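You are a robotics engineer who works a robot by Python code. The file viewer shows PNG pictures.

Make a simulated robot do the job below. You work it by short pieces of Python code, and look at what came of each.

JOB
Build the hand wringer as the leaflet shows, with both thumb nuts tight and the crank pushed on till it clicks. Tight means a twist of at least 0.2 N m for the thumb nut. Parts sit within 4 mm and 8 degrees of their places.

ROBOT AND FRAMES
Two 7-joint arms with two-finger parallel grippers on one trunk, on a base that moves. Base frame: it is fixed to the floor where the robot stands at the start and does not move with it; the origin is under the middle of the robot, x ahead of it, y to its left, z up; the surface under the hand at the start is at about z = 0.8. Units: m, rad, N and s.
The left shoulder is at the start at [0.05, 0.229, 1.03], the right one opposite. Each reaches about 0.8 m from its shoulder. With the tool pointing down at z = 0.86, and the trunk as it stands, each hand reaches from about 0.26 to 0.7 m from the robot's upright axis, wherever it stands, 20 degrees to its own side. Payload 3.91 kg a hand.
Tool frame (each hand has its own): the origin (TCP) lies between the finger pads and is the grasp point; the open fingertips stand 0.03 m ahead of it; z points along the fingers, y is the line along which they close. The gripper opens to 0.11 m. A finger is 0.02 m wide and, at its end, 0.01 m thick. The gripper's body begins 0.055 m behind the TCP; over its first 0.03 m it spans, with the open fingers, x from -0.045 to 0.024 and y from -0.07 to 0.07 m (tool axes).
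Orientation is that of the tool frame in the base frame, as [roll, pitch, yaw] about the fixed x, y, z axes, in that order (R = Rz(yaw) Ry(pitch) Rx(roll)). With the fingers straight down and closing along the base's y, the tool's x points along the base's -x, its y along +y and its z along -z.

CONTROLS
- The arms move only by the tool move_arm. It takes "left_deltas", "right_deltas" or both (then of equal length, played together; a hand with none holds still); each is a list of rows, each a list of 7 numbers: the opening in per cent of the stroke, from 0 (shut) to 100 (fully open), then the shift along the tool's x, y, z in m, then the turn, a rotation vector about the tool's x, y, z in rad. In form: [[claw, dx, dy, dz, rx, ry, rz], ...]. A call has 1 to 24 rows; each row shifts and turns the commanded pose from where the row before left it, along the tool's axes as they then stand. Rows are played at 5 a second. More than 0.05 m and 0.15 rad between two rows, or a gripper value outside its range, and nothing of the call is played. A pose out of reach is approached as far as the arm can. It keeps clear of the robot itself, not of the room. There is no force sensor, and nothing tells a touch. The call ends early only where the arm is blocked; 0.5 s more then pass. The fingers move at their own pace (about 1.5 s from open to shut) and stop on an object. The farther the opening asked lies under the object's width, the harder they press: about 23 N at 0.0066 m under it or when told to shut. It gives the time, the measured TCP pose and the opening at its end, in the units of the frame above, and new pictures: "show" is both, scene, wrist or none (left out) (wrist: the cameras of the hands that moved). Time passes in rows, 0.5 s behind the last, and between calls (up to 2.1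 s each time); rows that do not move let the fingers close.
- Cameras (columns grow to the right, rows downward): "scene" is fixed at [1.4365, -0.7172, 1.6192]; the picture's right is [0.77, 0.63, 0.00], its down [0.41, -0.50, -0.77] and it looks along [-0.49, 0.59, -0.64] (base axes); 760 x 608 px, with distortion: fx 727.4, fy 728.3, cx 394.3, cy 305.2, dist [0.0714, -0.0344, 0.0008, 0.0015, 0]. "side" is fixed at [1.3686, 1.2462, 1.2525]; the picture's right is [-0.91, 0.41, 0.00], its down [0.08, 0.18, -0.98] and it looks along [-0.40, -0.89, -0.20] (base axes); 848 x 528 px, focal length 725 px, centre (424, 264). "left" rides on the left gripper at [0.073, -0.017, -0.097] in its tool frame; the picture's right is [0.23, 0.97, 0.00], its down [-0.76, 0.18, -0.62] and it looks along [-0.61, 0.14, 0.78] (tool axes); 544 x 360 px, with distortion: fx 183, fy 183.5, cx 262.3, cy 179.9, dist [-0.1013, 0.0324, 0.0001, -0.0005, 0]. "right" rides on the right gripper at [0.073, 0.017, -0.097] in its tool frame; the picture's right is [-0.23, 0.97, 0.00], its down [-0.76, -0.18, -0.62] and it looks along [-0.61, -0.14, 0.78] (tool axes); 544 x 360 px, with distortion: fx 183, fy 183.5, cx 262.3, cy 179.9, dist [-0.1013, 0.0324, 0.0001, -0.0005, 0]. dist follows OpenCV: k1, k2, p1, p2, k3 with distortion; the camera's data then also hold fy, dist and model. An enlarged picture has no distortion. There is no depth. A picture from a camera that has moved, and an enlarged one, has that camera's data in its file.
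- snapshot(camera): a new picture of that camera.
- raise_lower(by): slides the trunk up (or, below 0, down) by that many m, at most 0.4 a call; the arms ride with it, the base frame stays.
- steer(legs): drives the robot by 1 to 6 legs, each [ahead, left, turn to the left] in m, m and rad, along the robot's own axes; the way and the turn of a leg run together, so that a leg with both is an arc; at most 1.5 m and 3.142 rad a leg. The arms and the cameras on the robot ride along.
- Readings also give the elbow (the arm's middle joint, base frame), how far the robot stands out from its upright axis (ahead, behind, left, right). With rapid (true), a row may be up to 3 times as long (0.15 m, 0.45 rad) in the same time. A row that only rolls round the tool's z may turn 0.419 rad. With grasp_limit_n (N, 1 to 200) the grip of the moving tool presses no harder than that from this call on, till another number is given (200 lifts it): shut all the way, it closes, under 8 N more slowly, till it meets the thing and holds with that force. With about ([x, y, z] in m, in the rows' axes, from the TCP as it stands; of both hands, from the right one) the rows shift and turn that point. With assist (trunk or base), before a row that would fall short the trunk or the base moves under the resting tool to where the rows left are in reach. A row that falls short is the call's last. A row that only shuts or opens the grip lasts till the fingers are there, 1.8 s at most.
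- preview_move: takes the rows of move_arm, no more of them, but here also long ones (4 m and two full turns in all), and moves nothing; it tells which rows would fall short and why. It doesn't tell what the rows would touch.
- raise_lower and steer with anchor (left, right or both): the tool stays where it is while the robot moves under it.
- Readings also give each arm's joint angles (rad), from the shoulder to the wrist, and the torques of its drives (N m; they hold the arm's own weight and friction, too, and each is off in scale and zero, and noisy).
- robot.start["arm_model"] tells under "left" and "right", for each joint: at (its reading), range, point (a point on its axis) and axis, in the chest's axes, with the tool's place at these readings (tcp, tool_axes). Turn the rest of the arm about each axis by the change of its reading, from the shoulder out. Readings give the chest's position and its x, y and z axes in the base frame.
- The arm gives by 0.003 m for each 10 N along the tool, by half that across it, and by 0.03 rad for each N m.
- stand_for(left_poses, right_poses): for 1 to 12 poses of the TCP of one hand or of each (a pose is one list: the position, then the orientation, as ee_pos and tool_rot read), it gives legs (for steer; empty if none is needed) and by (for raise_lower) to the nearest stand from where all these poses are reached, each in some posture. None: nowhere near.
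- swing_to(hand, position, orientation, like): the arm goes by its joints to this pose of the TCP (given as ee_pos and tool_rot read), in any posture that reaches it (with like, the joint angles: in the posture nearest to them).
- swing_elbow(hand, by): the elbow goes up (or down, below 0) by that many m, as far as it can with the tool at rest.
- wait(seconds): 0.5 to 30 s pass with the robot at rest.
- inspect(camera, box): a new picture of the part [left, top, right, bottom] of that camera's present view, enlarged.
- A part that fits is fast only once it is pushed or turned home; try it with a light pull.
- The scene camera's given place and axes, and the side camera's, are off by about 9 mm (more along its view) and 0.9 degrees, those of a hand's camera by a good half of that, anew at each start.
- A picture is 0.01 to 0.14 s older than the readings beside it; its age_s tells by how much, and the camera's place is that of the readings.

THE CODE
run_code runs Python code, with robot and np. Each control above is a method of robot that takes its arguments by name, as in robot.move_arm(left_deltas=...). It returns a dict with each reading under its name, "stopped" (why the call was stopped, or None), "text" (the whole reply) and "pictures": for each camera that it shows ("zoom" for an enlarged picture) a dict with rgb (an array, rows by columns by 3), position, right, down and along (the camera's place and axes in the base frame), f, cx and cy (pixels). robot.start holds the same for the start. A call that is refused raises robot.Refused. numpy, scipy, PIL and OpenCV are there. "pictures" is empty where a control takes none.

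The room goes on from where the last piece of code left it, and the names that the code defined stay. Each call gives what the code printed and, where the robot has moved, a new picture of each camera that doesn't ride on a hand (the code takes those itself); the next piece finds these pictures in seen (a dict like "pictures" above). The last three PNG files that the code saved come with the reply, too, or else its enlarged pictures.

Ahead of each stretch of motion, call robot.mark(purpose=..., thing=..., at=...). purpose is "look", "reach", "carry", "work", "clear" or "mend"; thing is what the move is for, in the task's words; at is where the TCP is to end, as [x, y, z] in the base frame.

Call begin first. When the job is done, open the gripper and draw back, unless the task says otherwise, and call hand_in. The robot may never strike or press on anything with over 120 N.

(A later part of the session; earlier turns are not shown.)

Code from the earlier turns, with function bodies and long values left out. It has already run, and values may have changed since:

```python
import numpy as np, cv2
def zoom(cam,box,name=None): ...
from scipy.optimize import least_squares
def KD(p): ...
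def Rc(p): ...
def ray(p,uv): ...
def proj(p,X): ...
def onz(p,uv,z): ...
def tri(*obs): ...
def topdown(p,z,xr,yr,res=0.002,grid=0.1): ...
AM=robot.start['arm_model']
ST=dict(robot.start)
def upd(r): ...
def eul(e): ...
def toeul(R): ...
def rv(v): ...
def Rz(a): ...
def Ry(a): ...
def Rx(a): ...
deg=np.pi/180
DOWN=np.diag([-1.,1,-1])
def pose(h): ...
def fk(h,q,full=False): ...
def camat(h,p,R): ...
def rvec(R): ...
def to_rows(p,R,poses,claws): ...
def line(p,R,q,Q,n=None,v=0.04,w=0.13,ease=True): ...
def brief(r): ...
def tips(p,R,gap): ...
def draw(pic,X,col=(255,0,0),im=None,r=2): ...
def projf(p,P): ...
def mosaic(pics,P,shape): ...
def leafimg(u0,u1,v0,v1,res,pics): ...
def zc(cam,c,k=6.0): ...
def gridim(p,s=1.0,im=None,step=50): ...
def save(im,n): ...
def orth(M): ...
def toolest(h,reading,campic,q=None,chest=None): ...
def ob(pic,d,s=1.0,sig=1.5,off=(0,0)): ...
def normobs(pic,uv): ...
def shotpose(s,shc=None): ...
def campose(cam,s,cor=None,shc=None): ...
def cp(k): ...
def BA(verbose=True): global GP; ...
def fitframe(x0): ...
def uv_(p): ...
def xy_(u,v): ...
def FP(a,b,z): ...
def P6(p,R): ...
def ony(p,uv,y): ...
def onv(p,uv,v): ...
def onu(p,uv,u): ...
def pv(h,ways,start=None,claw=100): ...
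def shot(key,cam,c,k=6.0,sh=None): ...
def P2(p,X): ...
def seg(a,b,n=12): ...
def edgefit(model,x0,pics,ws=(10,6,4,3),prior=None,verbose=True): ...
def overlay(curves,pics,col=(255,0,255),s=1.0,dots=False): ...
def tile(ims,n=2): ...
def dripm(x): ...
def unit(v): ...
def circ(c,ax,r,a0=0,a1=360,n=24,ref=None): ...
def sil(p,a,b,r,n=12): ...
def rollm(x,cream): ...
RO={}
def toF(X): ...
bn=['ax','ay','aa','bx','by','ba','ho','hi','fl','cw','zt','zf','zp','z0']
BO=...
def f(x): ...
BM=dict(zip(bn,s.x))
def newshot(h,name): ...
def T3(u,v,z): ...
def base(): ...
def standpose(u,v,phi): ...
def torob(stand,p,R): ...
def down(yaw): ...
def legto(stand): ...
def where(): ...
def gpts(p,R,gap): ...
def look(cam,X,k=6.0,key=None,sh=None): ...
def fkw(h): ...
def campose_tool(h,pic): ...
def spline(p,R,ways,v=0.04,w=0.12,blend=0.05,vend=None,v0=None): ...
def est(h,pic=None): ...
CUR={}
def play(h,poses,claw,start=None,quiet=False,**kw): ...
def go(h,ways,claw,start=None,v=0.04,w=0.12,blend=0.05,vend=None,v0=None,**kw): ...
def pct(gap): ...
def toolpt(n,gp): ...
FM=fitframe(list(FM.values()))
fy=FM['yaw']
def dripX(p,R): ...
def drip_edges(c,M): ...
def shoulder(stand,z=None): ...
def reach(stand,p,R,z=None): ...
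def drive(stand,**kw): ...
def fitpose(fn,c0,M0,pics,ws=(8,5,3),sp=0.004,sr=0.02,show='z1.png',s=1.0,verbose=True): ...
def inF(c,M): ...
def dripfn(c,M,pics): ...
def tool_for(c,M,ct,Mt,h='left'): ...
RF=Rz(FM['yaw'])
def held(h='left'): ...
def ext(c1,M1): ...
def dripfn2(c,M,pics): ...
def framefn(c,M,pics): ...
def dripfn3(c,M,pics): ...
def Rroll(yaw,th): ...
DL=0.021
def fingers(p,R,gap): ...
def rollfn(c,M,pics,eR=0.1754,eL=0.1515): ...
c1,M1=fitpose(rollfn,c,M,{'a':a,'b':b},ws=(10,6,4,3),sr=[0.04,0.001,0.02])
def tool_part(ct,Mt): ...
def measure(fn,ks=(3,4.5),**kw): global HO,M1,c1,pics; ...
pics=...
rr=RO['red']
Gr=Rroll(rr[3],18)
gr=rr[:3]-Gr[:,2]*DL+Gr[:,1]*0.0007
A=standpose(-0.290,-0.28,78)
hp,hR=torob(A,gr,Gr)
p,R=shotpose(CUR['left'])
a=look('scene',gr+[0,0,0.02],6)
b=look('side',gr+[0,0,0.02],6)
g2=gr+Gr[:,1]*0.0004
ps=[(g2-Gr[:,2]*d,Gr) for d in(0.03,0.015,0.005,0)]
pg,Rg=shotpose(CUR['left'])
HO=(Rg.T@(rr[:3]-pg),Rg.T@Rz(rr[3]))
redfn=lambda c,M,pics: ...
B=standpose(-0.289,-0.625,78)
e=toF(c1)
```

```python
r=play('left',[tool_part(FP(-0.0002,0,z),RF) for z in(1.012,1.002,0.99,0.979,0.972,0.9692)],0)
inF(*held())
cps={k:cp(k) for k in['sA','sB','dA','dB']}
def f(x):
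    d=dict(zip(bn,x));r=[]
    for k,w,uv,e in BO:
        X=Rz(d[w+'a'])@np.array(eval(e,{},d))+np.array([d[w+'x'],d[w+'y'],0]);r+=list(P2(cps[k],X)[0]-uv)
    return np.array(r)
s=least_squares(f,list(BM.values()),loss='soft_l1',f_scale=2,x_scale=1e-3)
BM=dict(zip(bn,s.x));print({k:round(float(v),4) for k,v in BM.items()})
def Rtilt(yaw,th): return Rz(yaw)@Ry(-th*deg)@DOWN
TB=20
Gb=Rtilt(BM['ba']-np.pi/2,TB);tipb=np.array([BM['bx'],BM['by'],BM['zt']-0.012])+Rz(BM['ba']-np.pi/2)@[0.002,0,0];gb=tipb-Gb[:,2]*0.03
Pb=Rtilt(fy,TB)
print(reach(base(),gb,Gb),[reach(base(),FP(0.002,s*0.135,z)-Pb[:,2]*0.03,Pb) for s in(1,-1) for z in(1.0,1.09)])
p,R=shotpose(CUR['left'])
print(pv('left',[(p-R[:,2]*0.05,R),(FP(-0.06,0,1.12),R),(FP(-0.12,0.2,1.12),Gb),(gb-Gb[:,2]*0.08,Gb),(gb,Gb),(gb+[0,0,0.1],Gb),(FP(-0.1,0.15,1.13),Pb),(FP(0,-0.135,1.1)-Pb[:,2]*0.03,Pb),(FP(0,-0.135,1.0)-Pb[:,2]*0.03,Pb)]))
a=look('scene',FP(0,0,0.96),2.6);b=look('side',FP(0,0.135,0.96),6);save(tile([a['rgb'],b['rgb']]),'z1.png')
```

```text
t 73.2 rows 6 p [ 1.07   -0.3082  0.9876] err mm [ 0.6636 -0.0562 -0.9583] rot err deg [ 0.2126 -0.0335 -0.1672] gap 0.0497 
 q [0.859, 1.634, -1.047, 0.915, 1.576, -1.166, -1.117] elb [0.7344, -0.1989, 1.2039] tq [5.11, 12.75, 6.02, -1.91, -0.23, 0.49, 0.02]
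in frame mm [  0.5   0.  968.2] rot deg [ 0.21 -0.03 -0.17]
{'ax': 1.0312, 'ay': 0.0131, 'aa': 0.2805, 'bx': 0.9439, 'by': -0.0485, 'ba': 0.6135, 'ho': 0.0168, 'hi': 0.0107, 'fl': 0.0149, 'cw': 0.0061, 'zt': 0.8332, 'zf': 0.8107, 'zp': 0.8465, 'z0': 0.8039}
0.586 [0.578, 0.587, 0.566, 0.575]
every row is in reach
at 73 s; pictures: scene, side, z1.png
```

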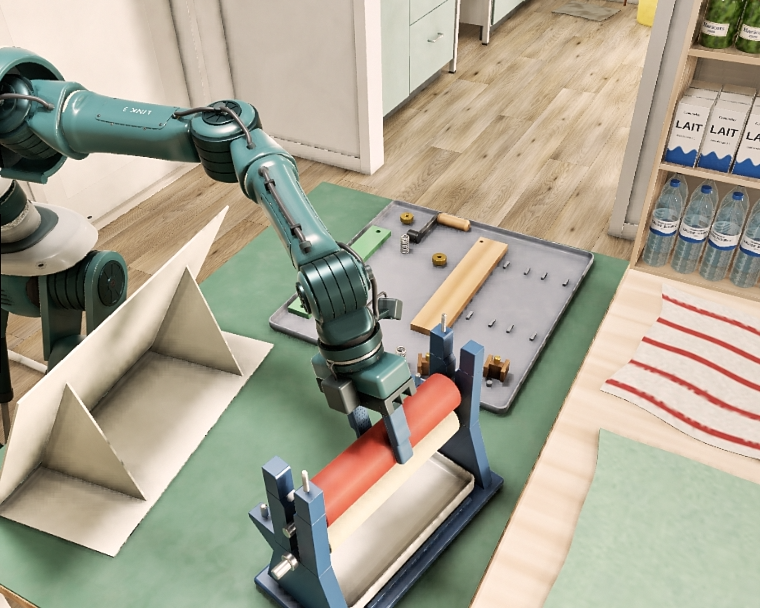

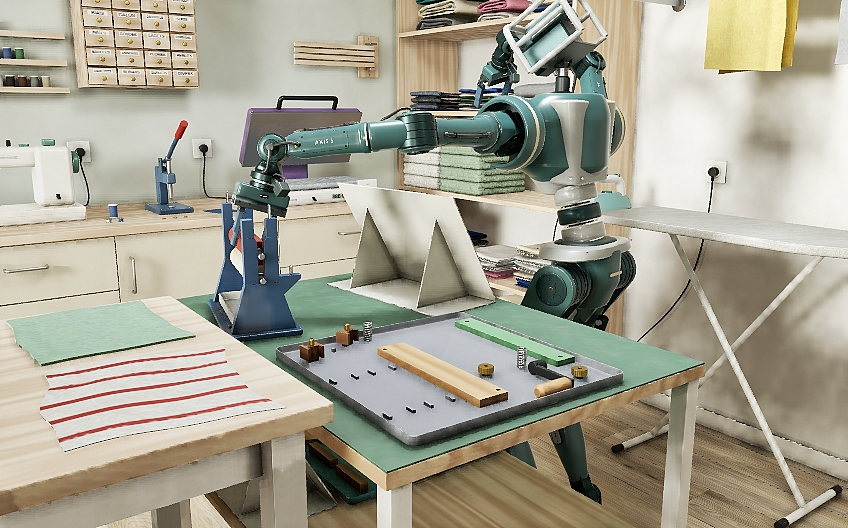

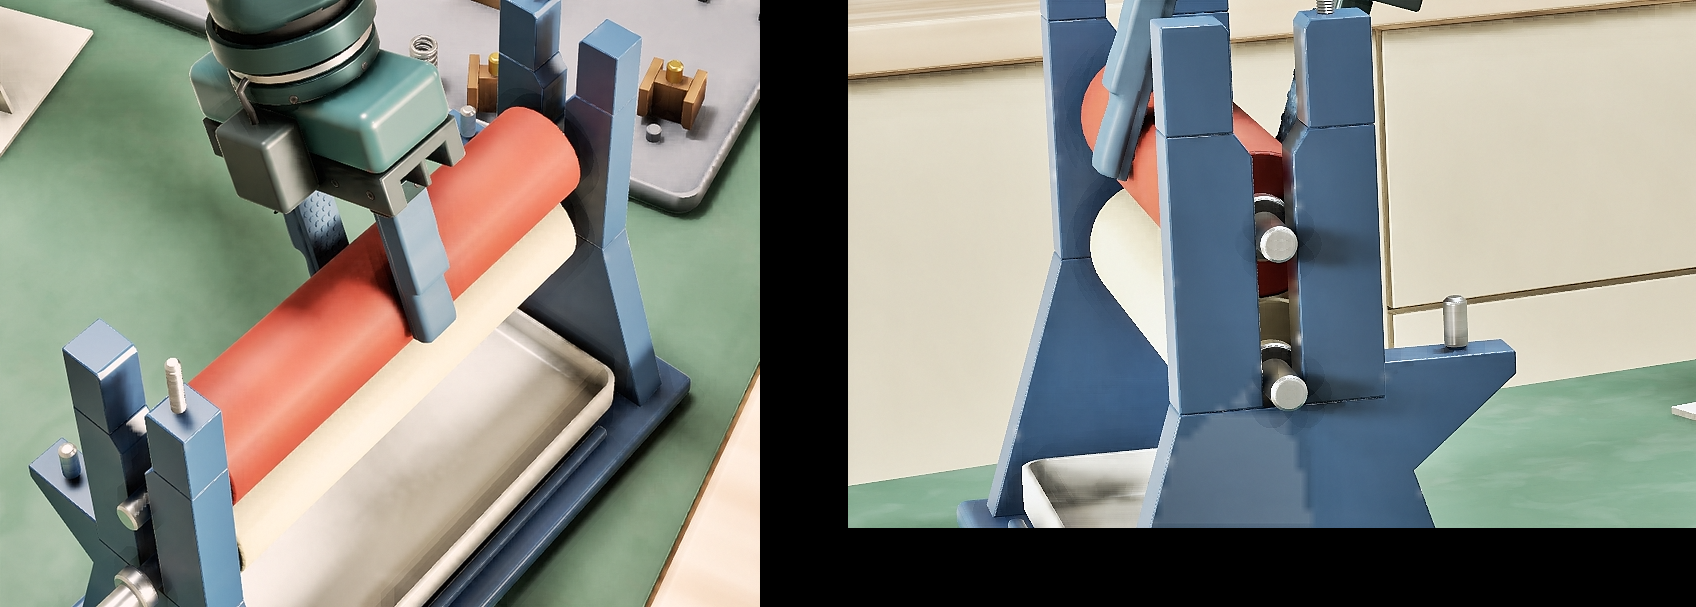

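```python
robot.mark(purpose='reach',thing='bearing block',at=gb.tolist())
p,R=shotpose(CUR['left'])
ps=spline(p,R,[(p-R[:,2]*0.07,R),(FP(-0.07,0.04,1.125),Rtilt(-1.35,10)),(FP(-0.135,0.23,1.10),Gb),(gb-Gb[:,2]*0.09,Gb),(gb-Gb[:,2]*0.033,Gb)],blend=[0.03,0.05,0.07,0.04],v=0.045,vend=[0.6,0.3])
r=play('left',[(p,R)]+ps,[pct(0.062)]*4+[pct(0.042)]*(len(ps)-3))
def blockfn(c,M,pics,vis=None):
    d=BM;ho,hi,fl,cw=d['ho'],d['hi'],d['fl'],d['cw'];zf=d['zf']-d['zt'];z0=d['z0']-d['zt'];T=lambda P:np.array(P)@M.T+c;o=[]
    for k,p in pics.items():
        e=M.T@(p['position']-c);sx,sy=np.sign(e[0]),np.sign(e[1])
        o+=[(k,T(seg([sx*ho,y,zf+0.001],[sx*ho,y,-0.001],8))) for y in(fl,-fl)]
        o+=[(k,T(seg([x,sy*fl,zf+0.003],[x,sy*fl,-0.001],8))) for x in(sx*hi,-sx*hi,-sx*ho)]
        o+=[(k,T(seg([sx*ho,-fl+0.001,z],[sx*ho,fl-0.001,z],10))) for z in(0,zf)]
        o+=[(k,T(seg([x,-fl+0.001,0],[x,fl-0.001,0],10))) for x in(sx*hi,-sx*ho)]
        o+=[(k,T(seg([a,sy*fl,0],[b,sy*fl,0],3))) for a,b in((hi+.001,ho-.001),(-hi-.001,-ho+.001))]
        o+=[(k,C) for C in sil(p,T([0,0,0.002]),T([0,0,0.011]),0.005,5)]
        o+=[(k,T(seg([sx*hi,-cw+0.002,z0],[sx*hi,cw-0.002,z0],4)))]
    return o
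p,R=shotpose(CUR['left']);cB=np.array([BM['bx'],BM['by'],BM['zt']])
pics={'a':look('scene',cB+[0,0,0.01],8),'b':look('side',cB+[0,0,0.01],8),'h':look('left',cB,4,'tmpA',CUR['left'])}
save(tile(overlay(fingers(p,R,ST['left_finger_gap'])+blockfn(cB,Rz(BM['ba']),pics),pics).values()),'z1.png');print(R.T@(tipb-p))
```

```text
t 77.2 rows 17 p [ 0.9286 -0.0358  0.88  ] err mm [-4.0925 -3.3563 -0.4257] rot err deg [-0.5117  0.1921  0.1715] gap 0.0414 
 q [1.894, 2.238, -1.972, 0.808, 1.878, -1.22, -1.285] elb [0.6114, -0.0659, 1.1314] tq [-6.0, -4.99, 4.03, -0.04, 0.27, 0.09, 0.06]
[0.0005 0.0057 0.0624]
at 77 s; pictures: scene, side, z1.png
```

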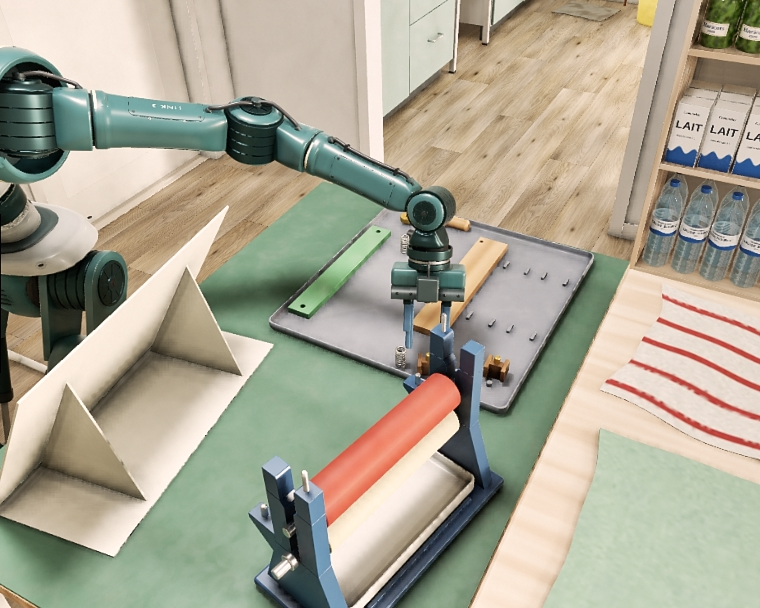

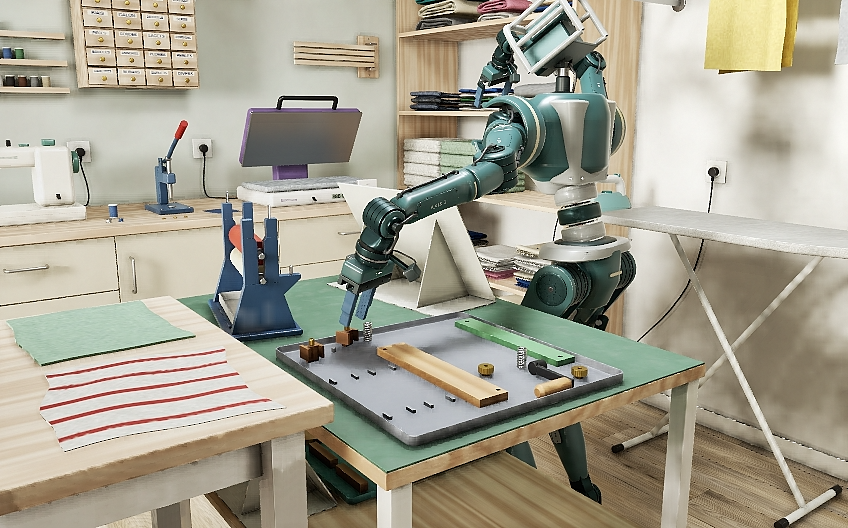

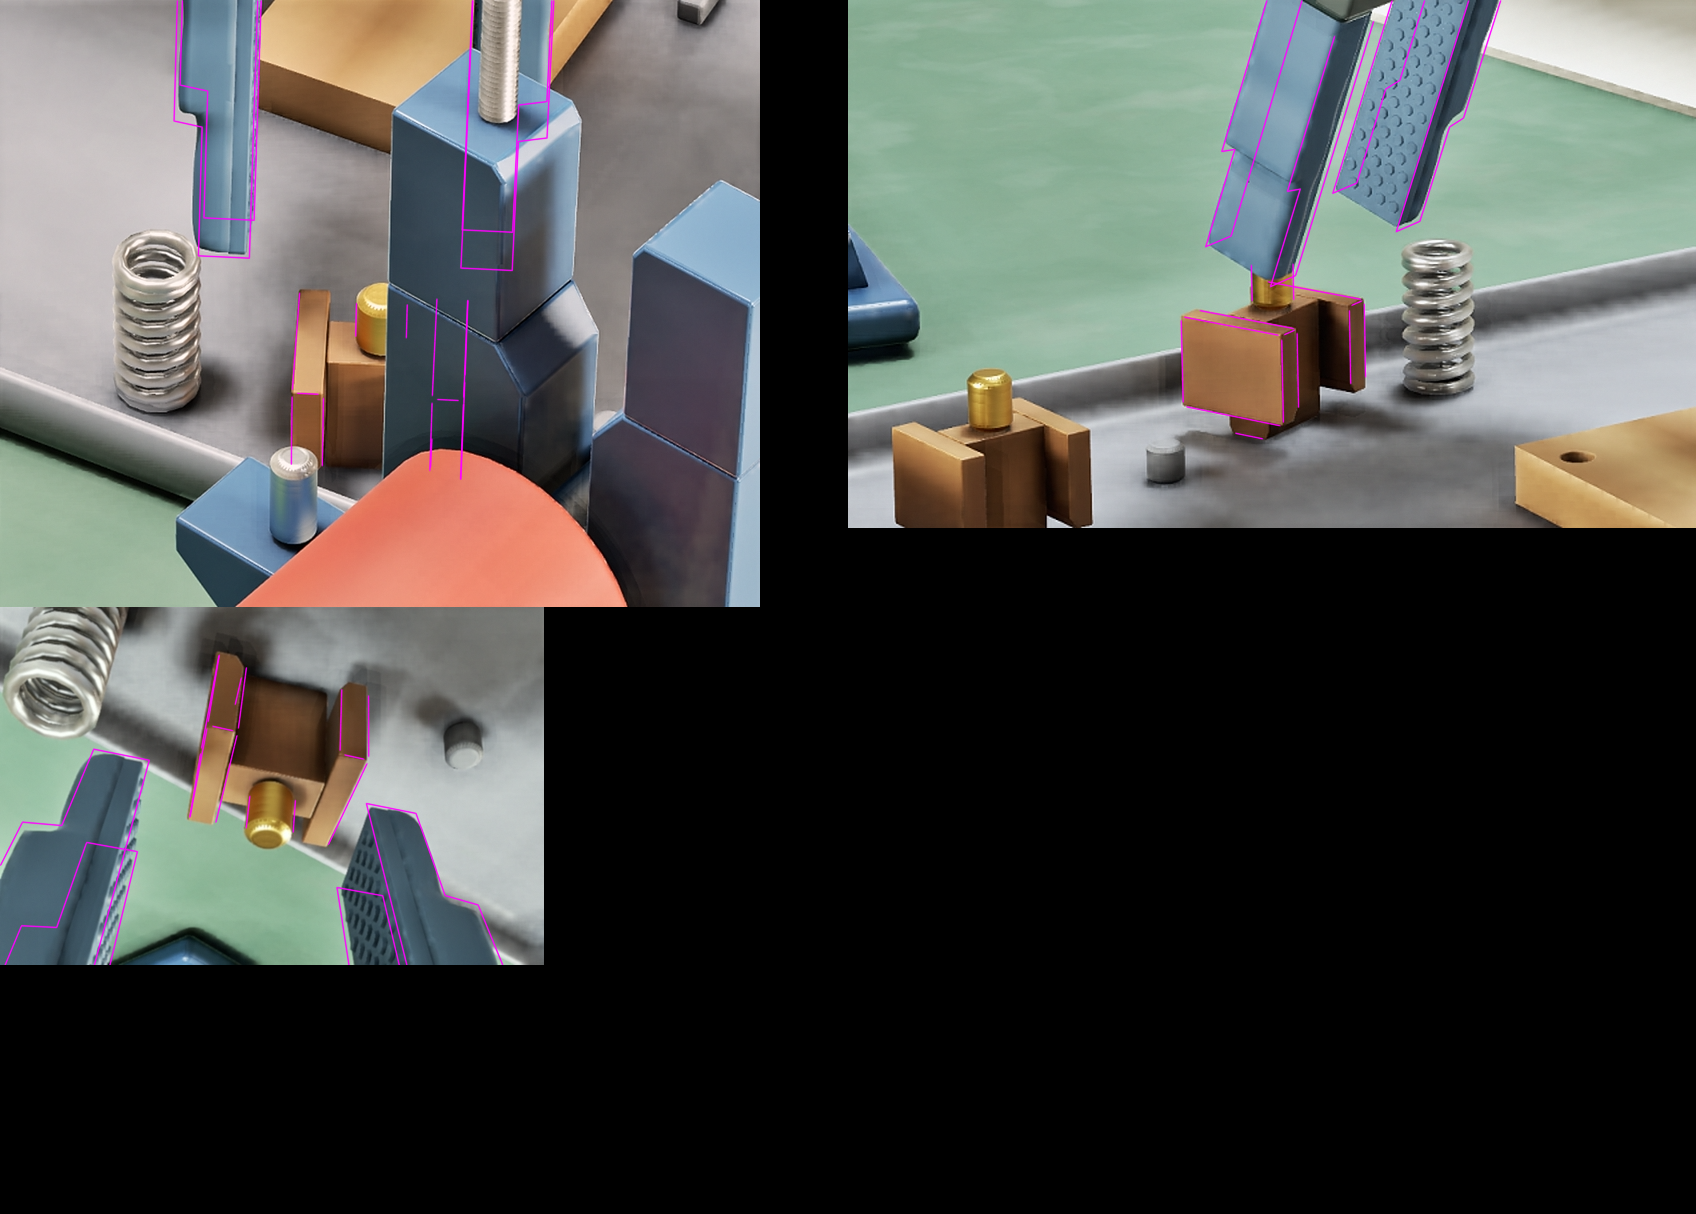

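```python
r=play('left',[(gb-Gb[:,2]*0.029,Gb),(gb-Gb[:,2]*0.02,Gb)],pct(0.042))
p,R=shotpose(CUR['left']);e=R.T@(tipb-p);print(e)
h=look('left',cB,4,'tmpA',CUR['left'])
c1,M1=fitpose(blockfn,cB,Rz(BM['ba']),{'h':h},ws=(8,5,3),sp=[0.003,0.003,0.0007],sr=[0.003,0.003,0.005],show=None);print('hand cam block offset in tool',R.T@(c1-cB))
save(overlay(fingers(p,R,ST['left_finger_gap'])+blockfn(c1,M1,{'h':h}),{'h':h},s=1.5)['h'],'z1.png')
```

```text
t 78.6 rows 2 p [ 0.9352 -0.0355  0.8687] err mm [-0.0424  0.6297  0.4358] rot err deg [0.207  0.0893 0.0997] gap 0.0414 
 q [1.948, 2.204, -2.019, 0.74, 1.866, -1.208, -1.312] elb [0.6189, -0.0755, 1.122] tq [-4.92, -6.7, 3.97, -0.26, 0.28, 0.05, 0.02]
[-0.0006 -0.0004  0.0506]
fit [-0.0009  0.0001  0.0018  0.0004  0.0159 -0.0112] 
 mad 0.5 n 105 sd [0.1617 0.2017 0.3263 3.0355 3.8058 3.4244]
hand cam block offset in tool [-0.0001 -0.0006 -0.0019]
at 79 s; pictures: scene, side, z1.png
```

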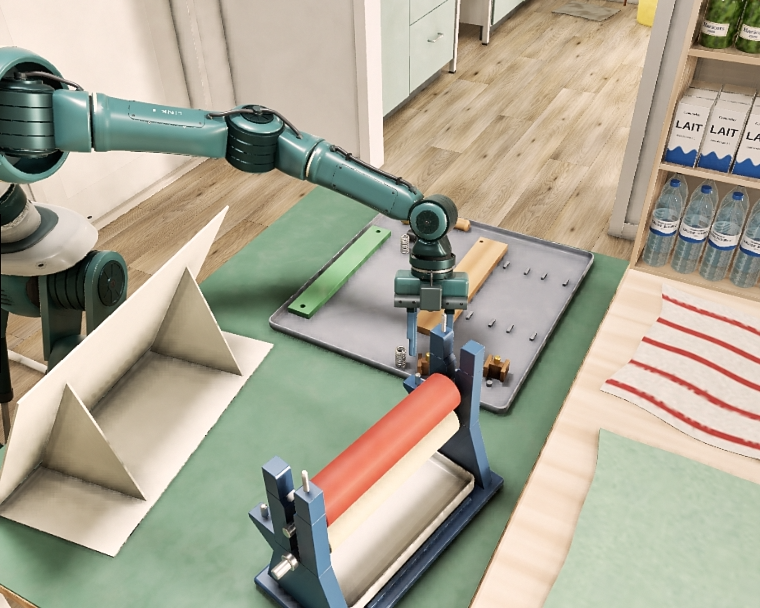

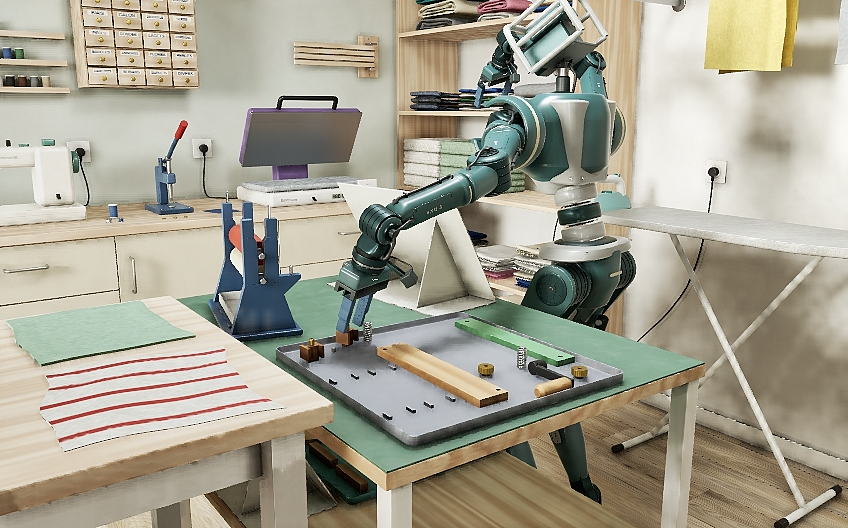

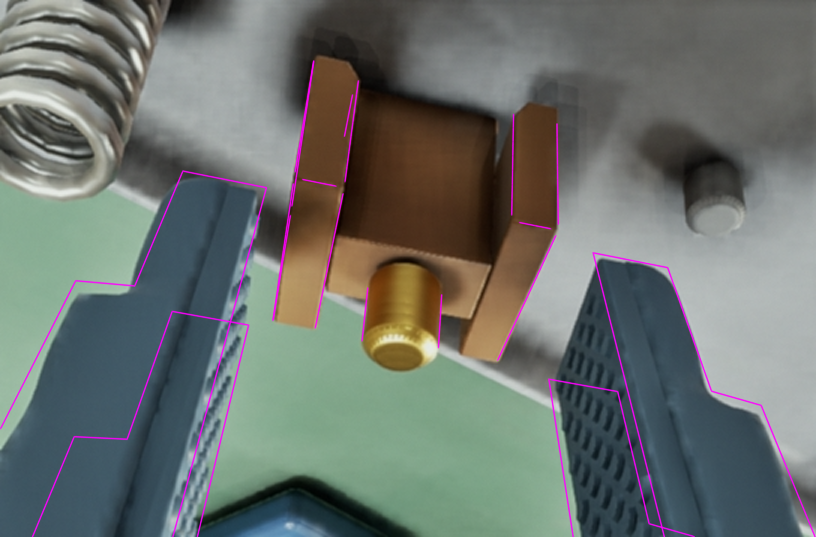

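```python
g2=gb-Gb[:,1]*0.0005
r=play('left',[(g2-Gb[:,2]*d,Gb) for d in(0.012,0.004,0,0)],[pct(0.042)]*3+[0])
pg,Rg=shotpose(CUR['left']);HO=(Rg.T@(cB-pg),Rg.T@Rz(BM['ba']));HO[0][1]=0;print(HO[0])
MB=Rz(fy+np.pi/2)
if 0.030<ST['left_finger_gap']<0.035:
    tp,tR=tool_part(FP(0,-0.135,1.078),MB);print(rvec(tR@Pb.T)/deg)
    robot.mark(purpose='carry',thing='bearing block',at=tool_part(FP(0,-0.135,1.012),MB)[0].tolist())
    r=go('left',[(pg+[0,0,0.08],Rg),(FP(-0.125,0.2,1.11),Rtilt(-0.6,20)),(tp+[-0.04,0.07,0.045],tR),(tp+[0,0,0.025],tR),(tp,tR)],0,blend=[0.04,0.08,0.04,0.012],v=0.045,v0=[0.25,0.6],vend=[0.5,0.25,0.1])
    c,M=held();inF(c,Rz(-np.pi/2)@M)
    def measure_block(**kw):
        global pics,c1,M1,HO
        c,M=held();pics={'a':look('scene',c-[0,0,0.02],7),'b':look('side',c-[0,0,0.02],9),'h':look('left',c-[0,0,0.02],3,'tmpA',CUR['left'])}
        c1,M1=fitpose(blockfn,c,M,{k:pics[k] for k in'ab'},show=None,**kw);inF(c1,M1@Rz(-np.pi/2));p,R=shotpose(CUR['left']);HO=(R.T@(c1-p),R.T@M1);print('in tool',HO[0])
        save(tile(overlay(blockfn(c1,M1,pics),pics,dots=True).values(),3),'z1.png')
    measure_block(ws=(10,6,4,3),sp=0.002,sr=0.02)
```

```text
t 80.1 rows 4 p [ 0.9386 -0.0405  0.8488] err mm [-0.2202  1.4982 -0.6641] rot err deg [-0.0207 -0.2508  0.0966] gap 0.0332 
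 q [2.03, 2.19, -2.082, 0.691, 1.855, -1.185, -1.34] elb [0.6302, -0.0825, 1.1097] tq [-4.91, -7.18, 3.64, -0.01, 0.31, 0.03, 0.06]
[-0.0037  0.      0.0179]
[ 0.1893 -0.1658  0.0966]
t 84.0 rows 18 p [ 1.0634 -0.4461  1.0938] err mm [ 0.3858 -1.5473  0.2912] rot err deg [ 0.0091 -0.0572  0.0754] gap 0.0332 
 q [1.108, 1.203, -0.377, 0.862, 0.719, -1.688, 0.496] elb [0.7537, -0.3103, 1.1574] tq [8.71, 6.88, 3.32, 3.58, -0.04, 0.34, 0.05]
in frame mm [   0.4 -136.5 1078.3] rot deg [-0.06 -0.01  0.08]
fit [ 0.0004 -0.0009  0.0014 -0.0065  0.0035 -0.0111] 
 mad 0.5 n 171 sd [0.0486 0.0463 0.074  3.3394 2.836  2.2363]
in frame mm [   0.8 -137.4 1079.7] rot deg [-0.19 -0.43 -0.56]
in tool [-0.0045 -0.0008  0.0167]
at 84 s; pictures: scene, side
```

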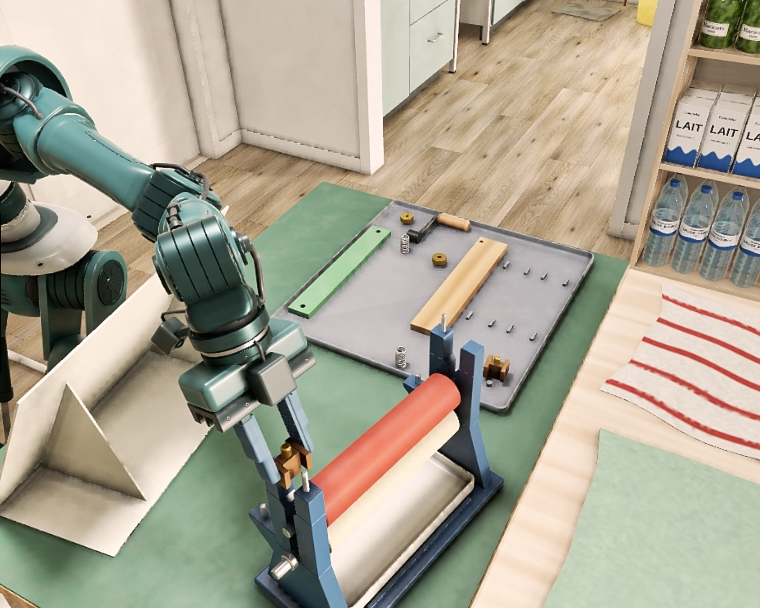

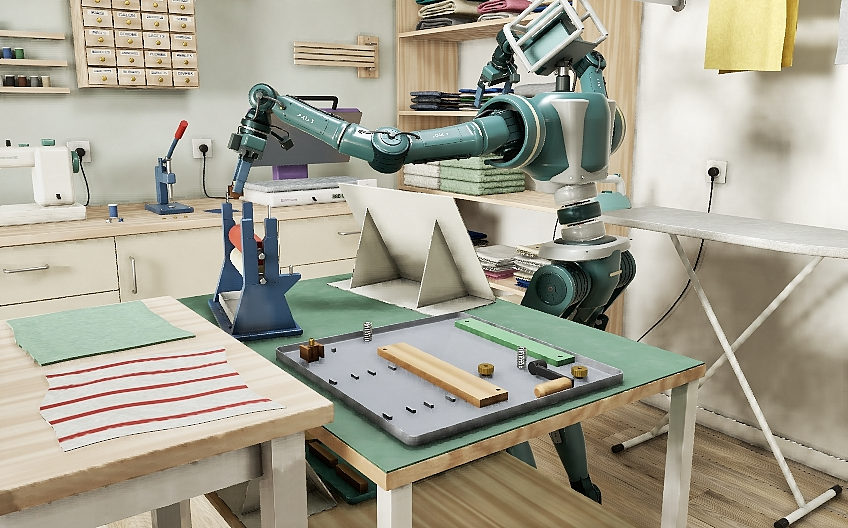

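```python
save(tile(overlay(blockfn(c1,M1,pics),pics,dots=True).values(),2),'z2.png')
def simik(h,q,poses,stand=None,W=None,sub=4):
    c,th=stand or base();c=np.array([c[0],c[1],base()[0][2]]);Rb=Rz(th);q=np.array(q,float);out=[]
    lim=np.array(AM[h]['range']);W=np.ones(7) if W is None else W
    for p,R in poses:
        pt=Rb.T@(p-c);Rt=Rb.T@R
        for it in range(25):
            x,X,P,Ax=fk(h,q,True);e=np.r_[pt-x,rvec(Rt@X.T)]
            if np.linalg.norm(e)<1e-4: break
            J=np.r_[np.cross(Ax,x-P).T,Ax.T]*W
            d=W*(J.T@np.linalg.solve(J@J.T+1e-5*np.eye(6),e));d*=min(1,0.05/np.abs(d).max());q=np.clip(q+d,lim[:,0],lim[:,1])
        x,X,P,Ax=fk(h,q,True);out.append((q.copy(),P@Rb.T+c,np.linalg.norm(pt-x)))
    return out
LTL,LTR=np.array([0.657,-0.176,1.066]),np.array([0.79,-0.569,1.066])
LE=np.r_[seg(LTL,LTR,60),seg(LTL,[0.518,-0.217,0.804],30)]
def leafclear(P):
    d=[np.linalg.norm(seg(P[1],P[3],30)[:,None]-LE,axis=2).min()-0.045,np.linalg.norm(seg(P[3],P[5],30)[:,None]-LE,axis=2).min()-0.045,np.linalg.norm(P[3]-LE,axis=1).min()-0.065]
    return round(float(min(d)),3)
ps=spline(pg,Rg,[(pg+[0,0,0.08],Rg),(FP(-0.125,0.2,1.11),Rtilt(-0.6,20)),(tp+[-0.04,0.07,0.045],tR),(tp+[0,0,0.025],tR),(tp,tR)],blend=[0.04,0.08,0.04,0.012],v=0.02)
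o=simik('left',[2.03,2.19,-2.082,0.691,1.855,-1.185,-1.34],ps);print(o[-1][0],o[-1][1][3],[leafclear(a[1]) for a in o[::3]])
o=simik('left',ST['left_joint angles'],[tool_part(FP(0,-0.135,z),MB) for z in np.linspace(1.078,1.005,6)]);print([(a[1][3][2].round(3),leafclear(a[1])) for a in o])
```

```text
[ 1.1426  1.2407 -0.4899  0.8687  0.8058 -1.6656  0.5213] [ 0.7547 -0.3012  1.1665] [0.049, 0.083, 0.111, 0.133, 0.146, 0.15, 0.147, 0.14, 0.124, 0.081, 0.056]
[(np.float64(1.16), 0.041), (np.float64(1.154), 0.036), (np.float64(1.149), 0.032), (np.float64(1.144), 0.028), (np.float64(1.139), 0.024), (np.float64(1.134), 0.02)]
at 84 s; pictures: z2.png
```

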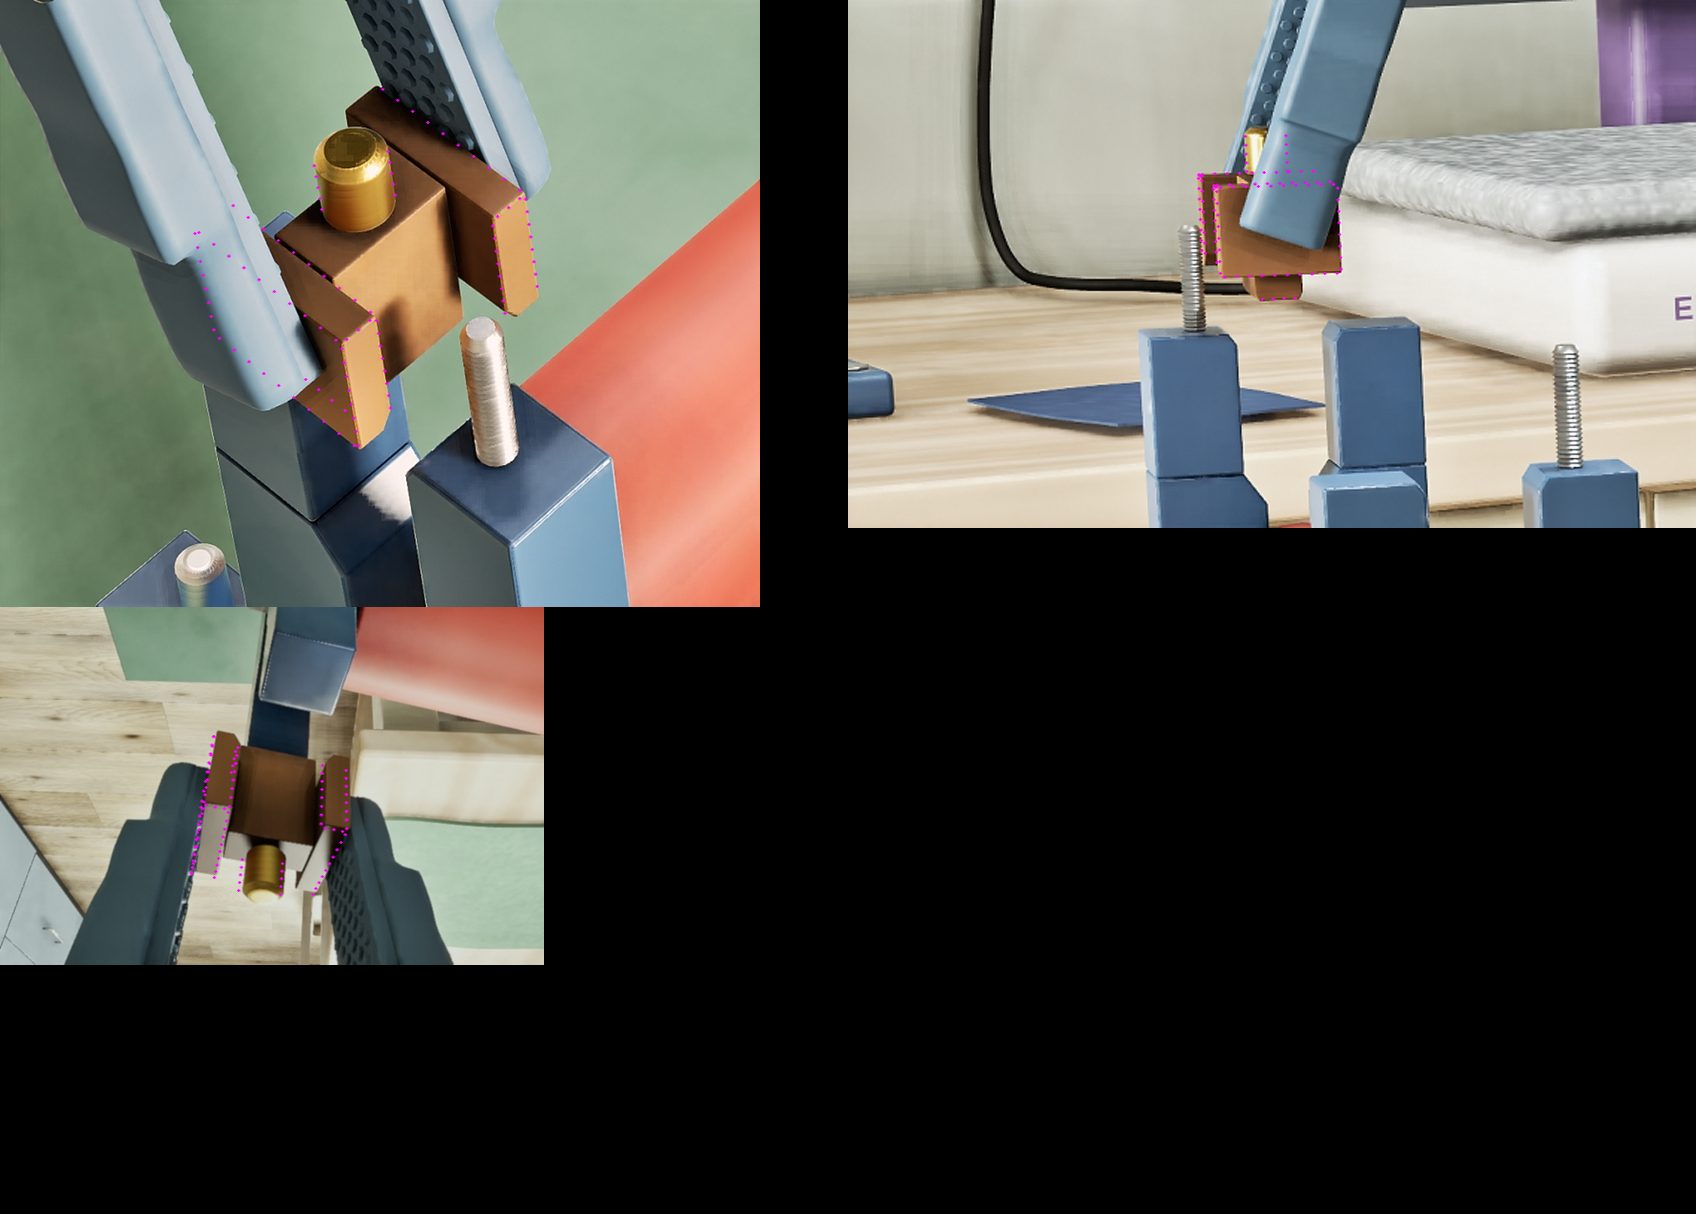

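```python
def measure_block(**kw):
    global pics,c1,M1,HO
    c,M=held();pics={'a':look('scene',c-[0,0,0.015],8),'b':look('side',c-[0,0,0.015],10)}
    c1,M1=fitpose(blockfn,c,M,pics,show=None,**kw);inF(c1,M1@Rz(-np.pi/2));p,R=shotpose(CUR['left']);HO=(R.T@(c1-p),R.T@M1);print('in tool',HO[0])
    save(tile(overlay(blockfn(c1,M1,pics),pics,dots=True).values(),2),'z1.png')
YL=FM['L']
r=play('left',[tool_part(FP(-0.0002,-YL,z),MB) for z in(1.073,1.0675)],0)
measure_block(ws=(8,5,3),sp=0.002,sr=0.01)
```

```text
t 84.7 rows 2 p [ 1.065  -0.4425  1.0811] err mm [ 2.4745  1.5914 -0.5425] rot err deg [-0.2003  0.1567 -0.0404] gap 0.0332 
 q [1.096, 1.227, -0.431, 0.857, 0.782, -1.662, 0.518] elb [0.7548, -0.301, 1.157] tq [8.61, 6.14, 3.51, 2.41, -0.13, 0.25, 0.06]
fit [-0.0014  0.0004  0.0002  0.0007 -0.0004  0.0009] 
 mad 0.59 n 164 sd [0.0461 0.0441 0.0674 3.1882 2.6528 2.0683]
in frame mm [   0.7 -133.2 1067.1] rot deg [-0.18  0.19  0.01]
in tool [-0.0032 -0.0004  0.016 ]
at 85 s; pictures: scene, side, z1.png
```

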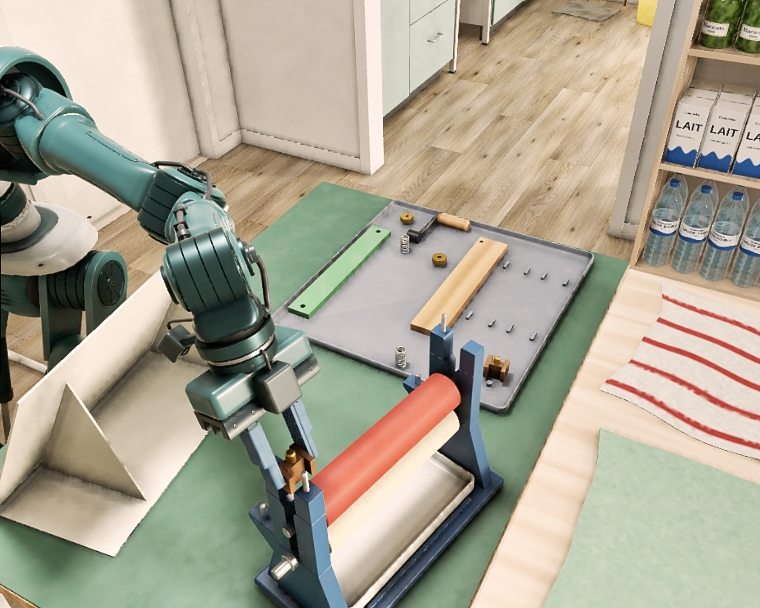

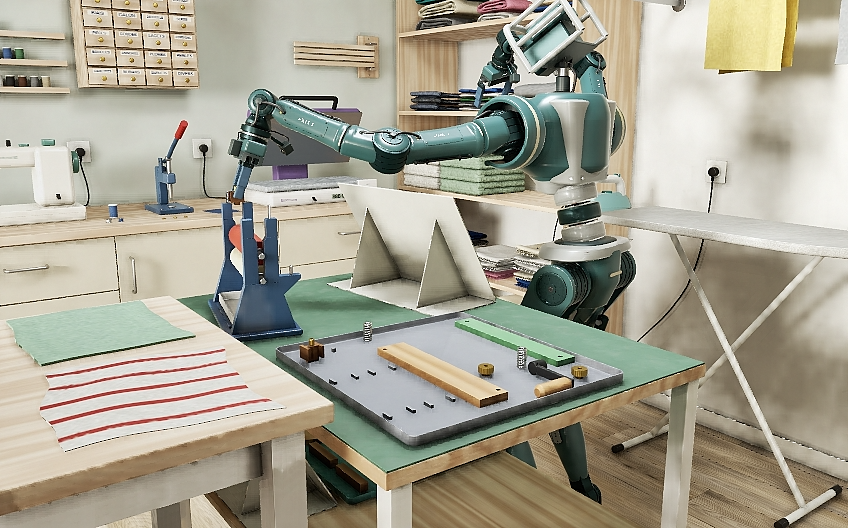

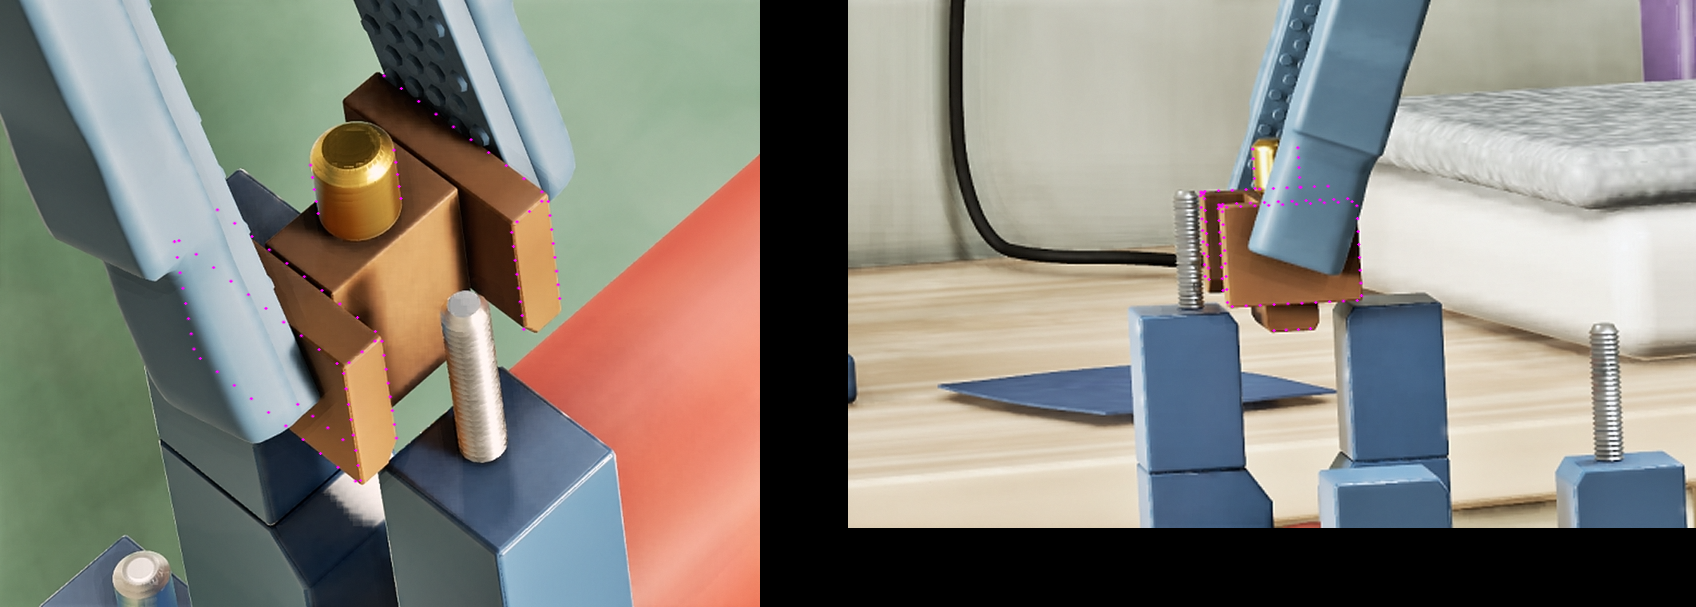

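```python
def shift(dv,h='left',n=None,claw=0,frame=True,**kw):
    """pure translation rows; dv: list of cumulative offsets in frame axes"""
    p,R=shotpose(CUR[h]);M=Rz(FM['yaw']) if frame else np.eye(3)
    return play(h,[(p+M@np.array(d,float),R) for d in dv],claw,**kw)
r=shift([[-0.0004,-0.0018,-0.001],[-0.0004,-0.0018,-0.005],[-0.0004,-0.0018,-0.010]])
measure_block(ws=(8,5,3),sp=0.002,sr=0.01)
```

```text
t 85.7 rows 3 p [ 1.0622 -0.4445  1.0713] err mm [-2.3691 -0.2831  0.1365] rot err deg [-0.1102 -0.0172 -0.0461] gap 0.0332 
 q [1.044, 1.234, -0.419, 0.88, 0.808, -1.642, 0.541] elb [0.7541, -0.2983, 1.1539] tq [9.04, 7.86, 3.51, 2.52, -0.08, 0.3, 0.01]
fit [ 0.0012  0.     -0.0005  0.0011 -0.0033 -0.0015] 
 mad 0.55 n 163 sd [0.0445 0.0427 0.0664 3.0773 2.576  2.0907]
in frame mm [  -0.8 -135.3 1056.7] rot deg [-0.11  0.24 -0.12]
in tool [-0.0042 -0.0004  0.0169]
at 86 s; pictures: scene, side, z1.png
```

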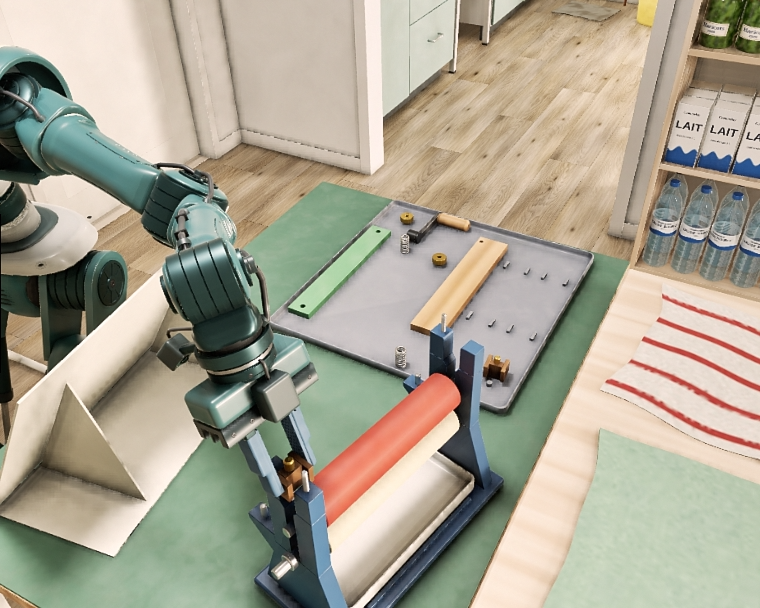

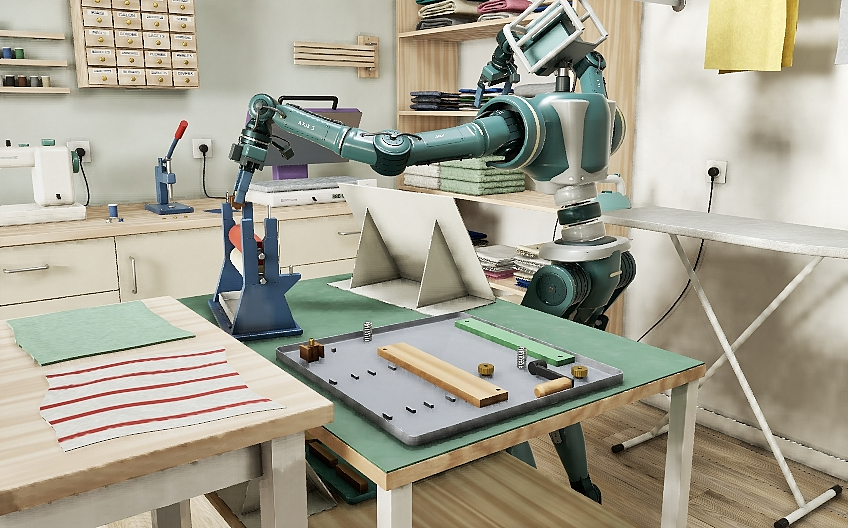

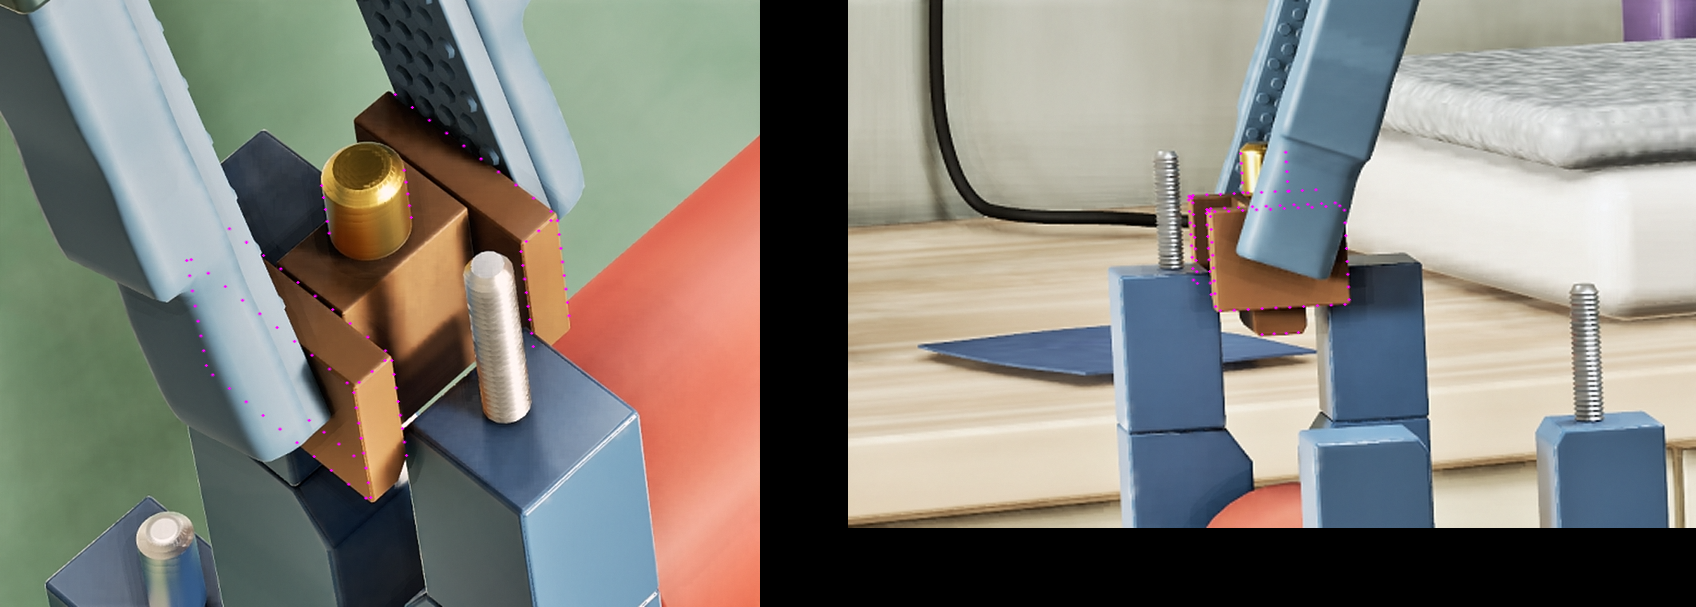

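```python
r=shift([[0.0006,0,z] for z in(-0.008,-0.018,-0.027,-0.034,-0.04,-0.0445)])
inF(*held())
a=look('scene',FP(0,-YL,1.01),7);b=look('side',FP(0,-YL,1.01),9);h=look('left',FP(0,-YL,1.01),3,'tmpA',CUR['left'])
save(tile([a['rgb'],b['rgb']]),'z1.png')
```

```text
t 87.3 rows 6 p [ 1.063  -0.4452  1.0275] err mm [ 0.2531 -0.6289  0.7421] rot err deg [0.0812 0.0682 0.0243] gap 0.0332 
 q [0.887, 1.237, -0.389, 0.888, 0.871, -1.541, 0.579] elb [0.7481, -0.2912, 1.1418] tq [7.92, 9.91, 4.02, 2.83, -0.12, 0.31, 0.08]
in frame mm [   0.  -135.9 1013. ] rot deg [ 0.22  0.26 89.9 ]
at 87 s; pictures: scene, side, z1.png
```

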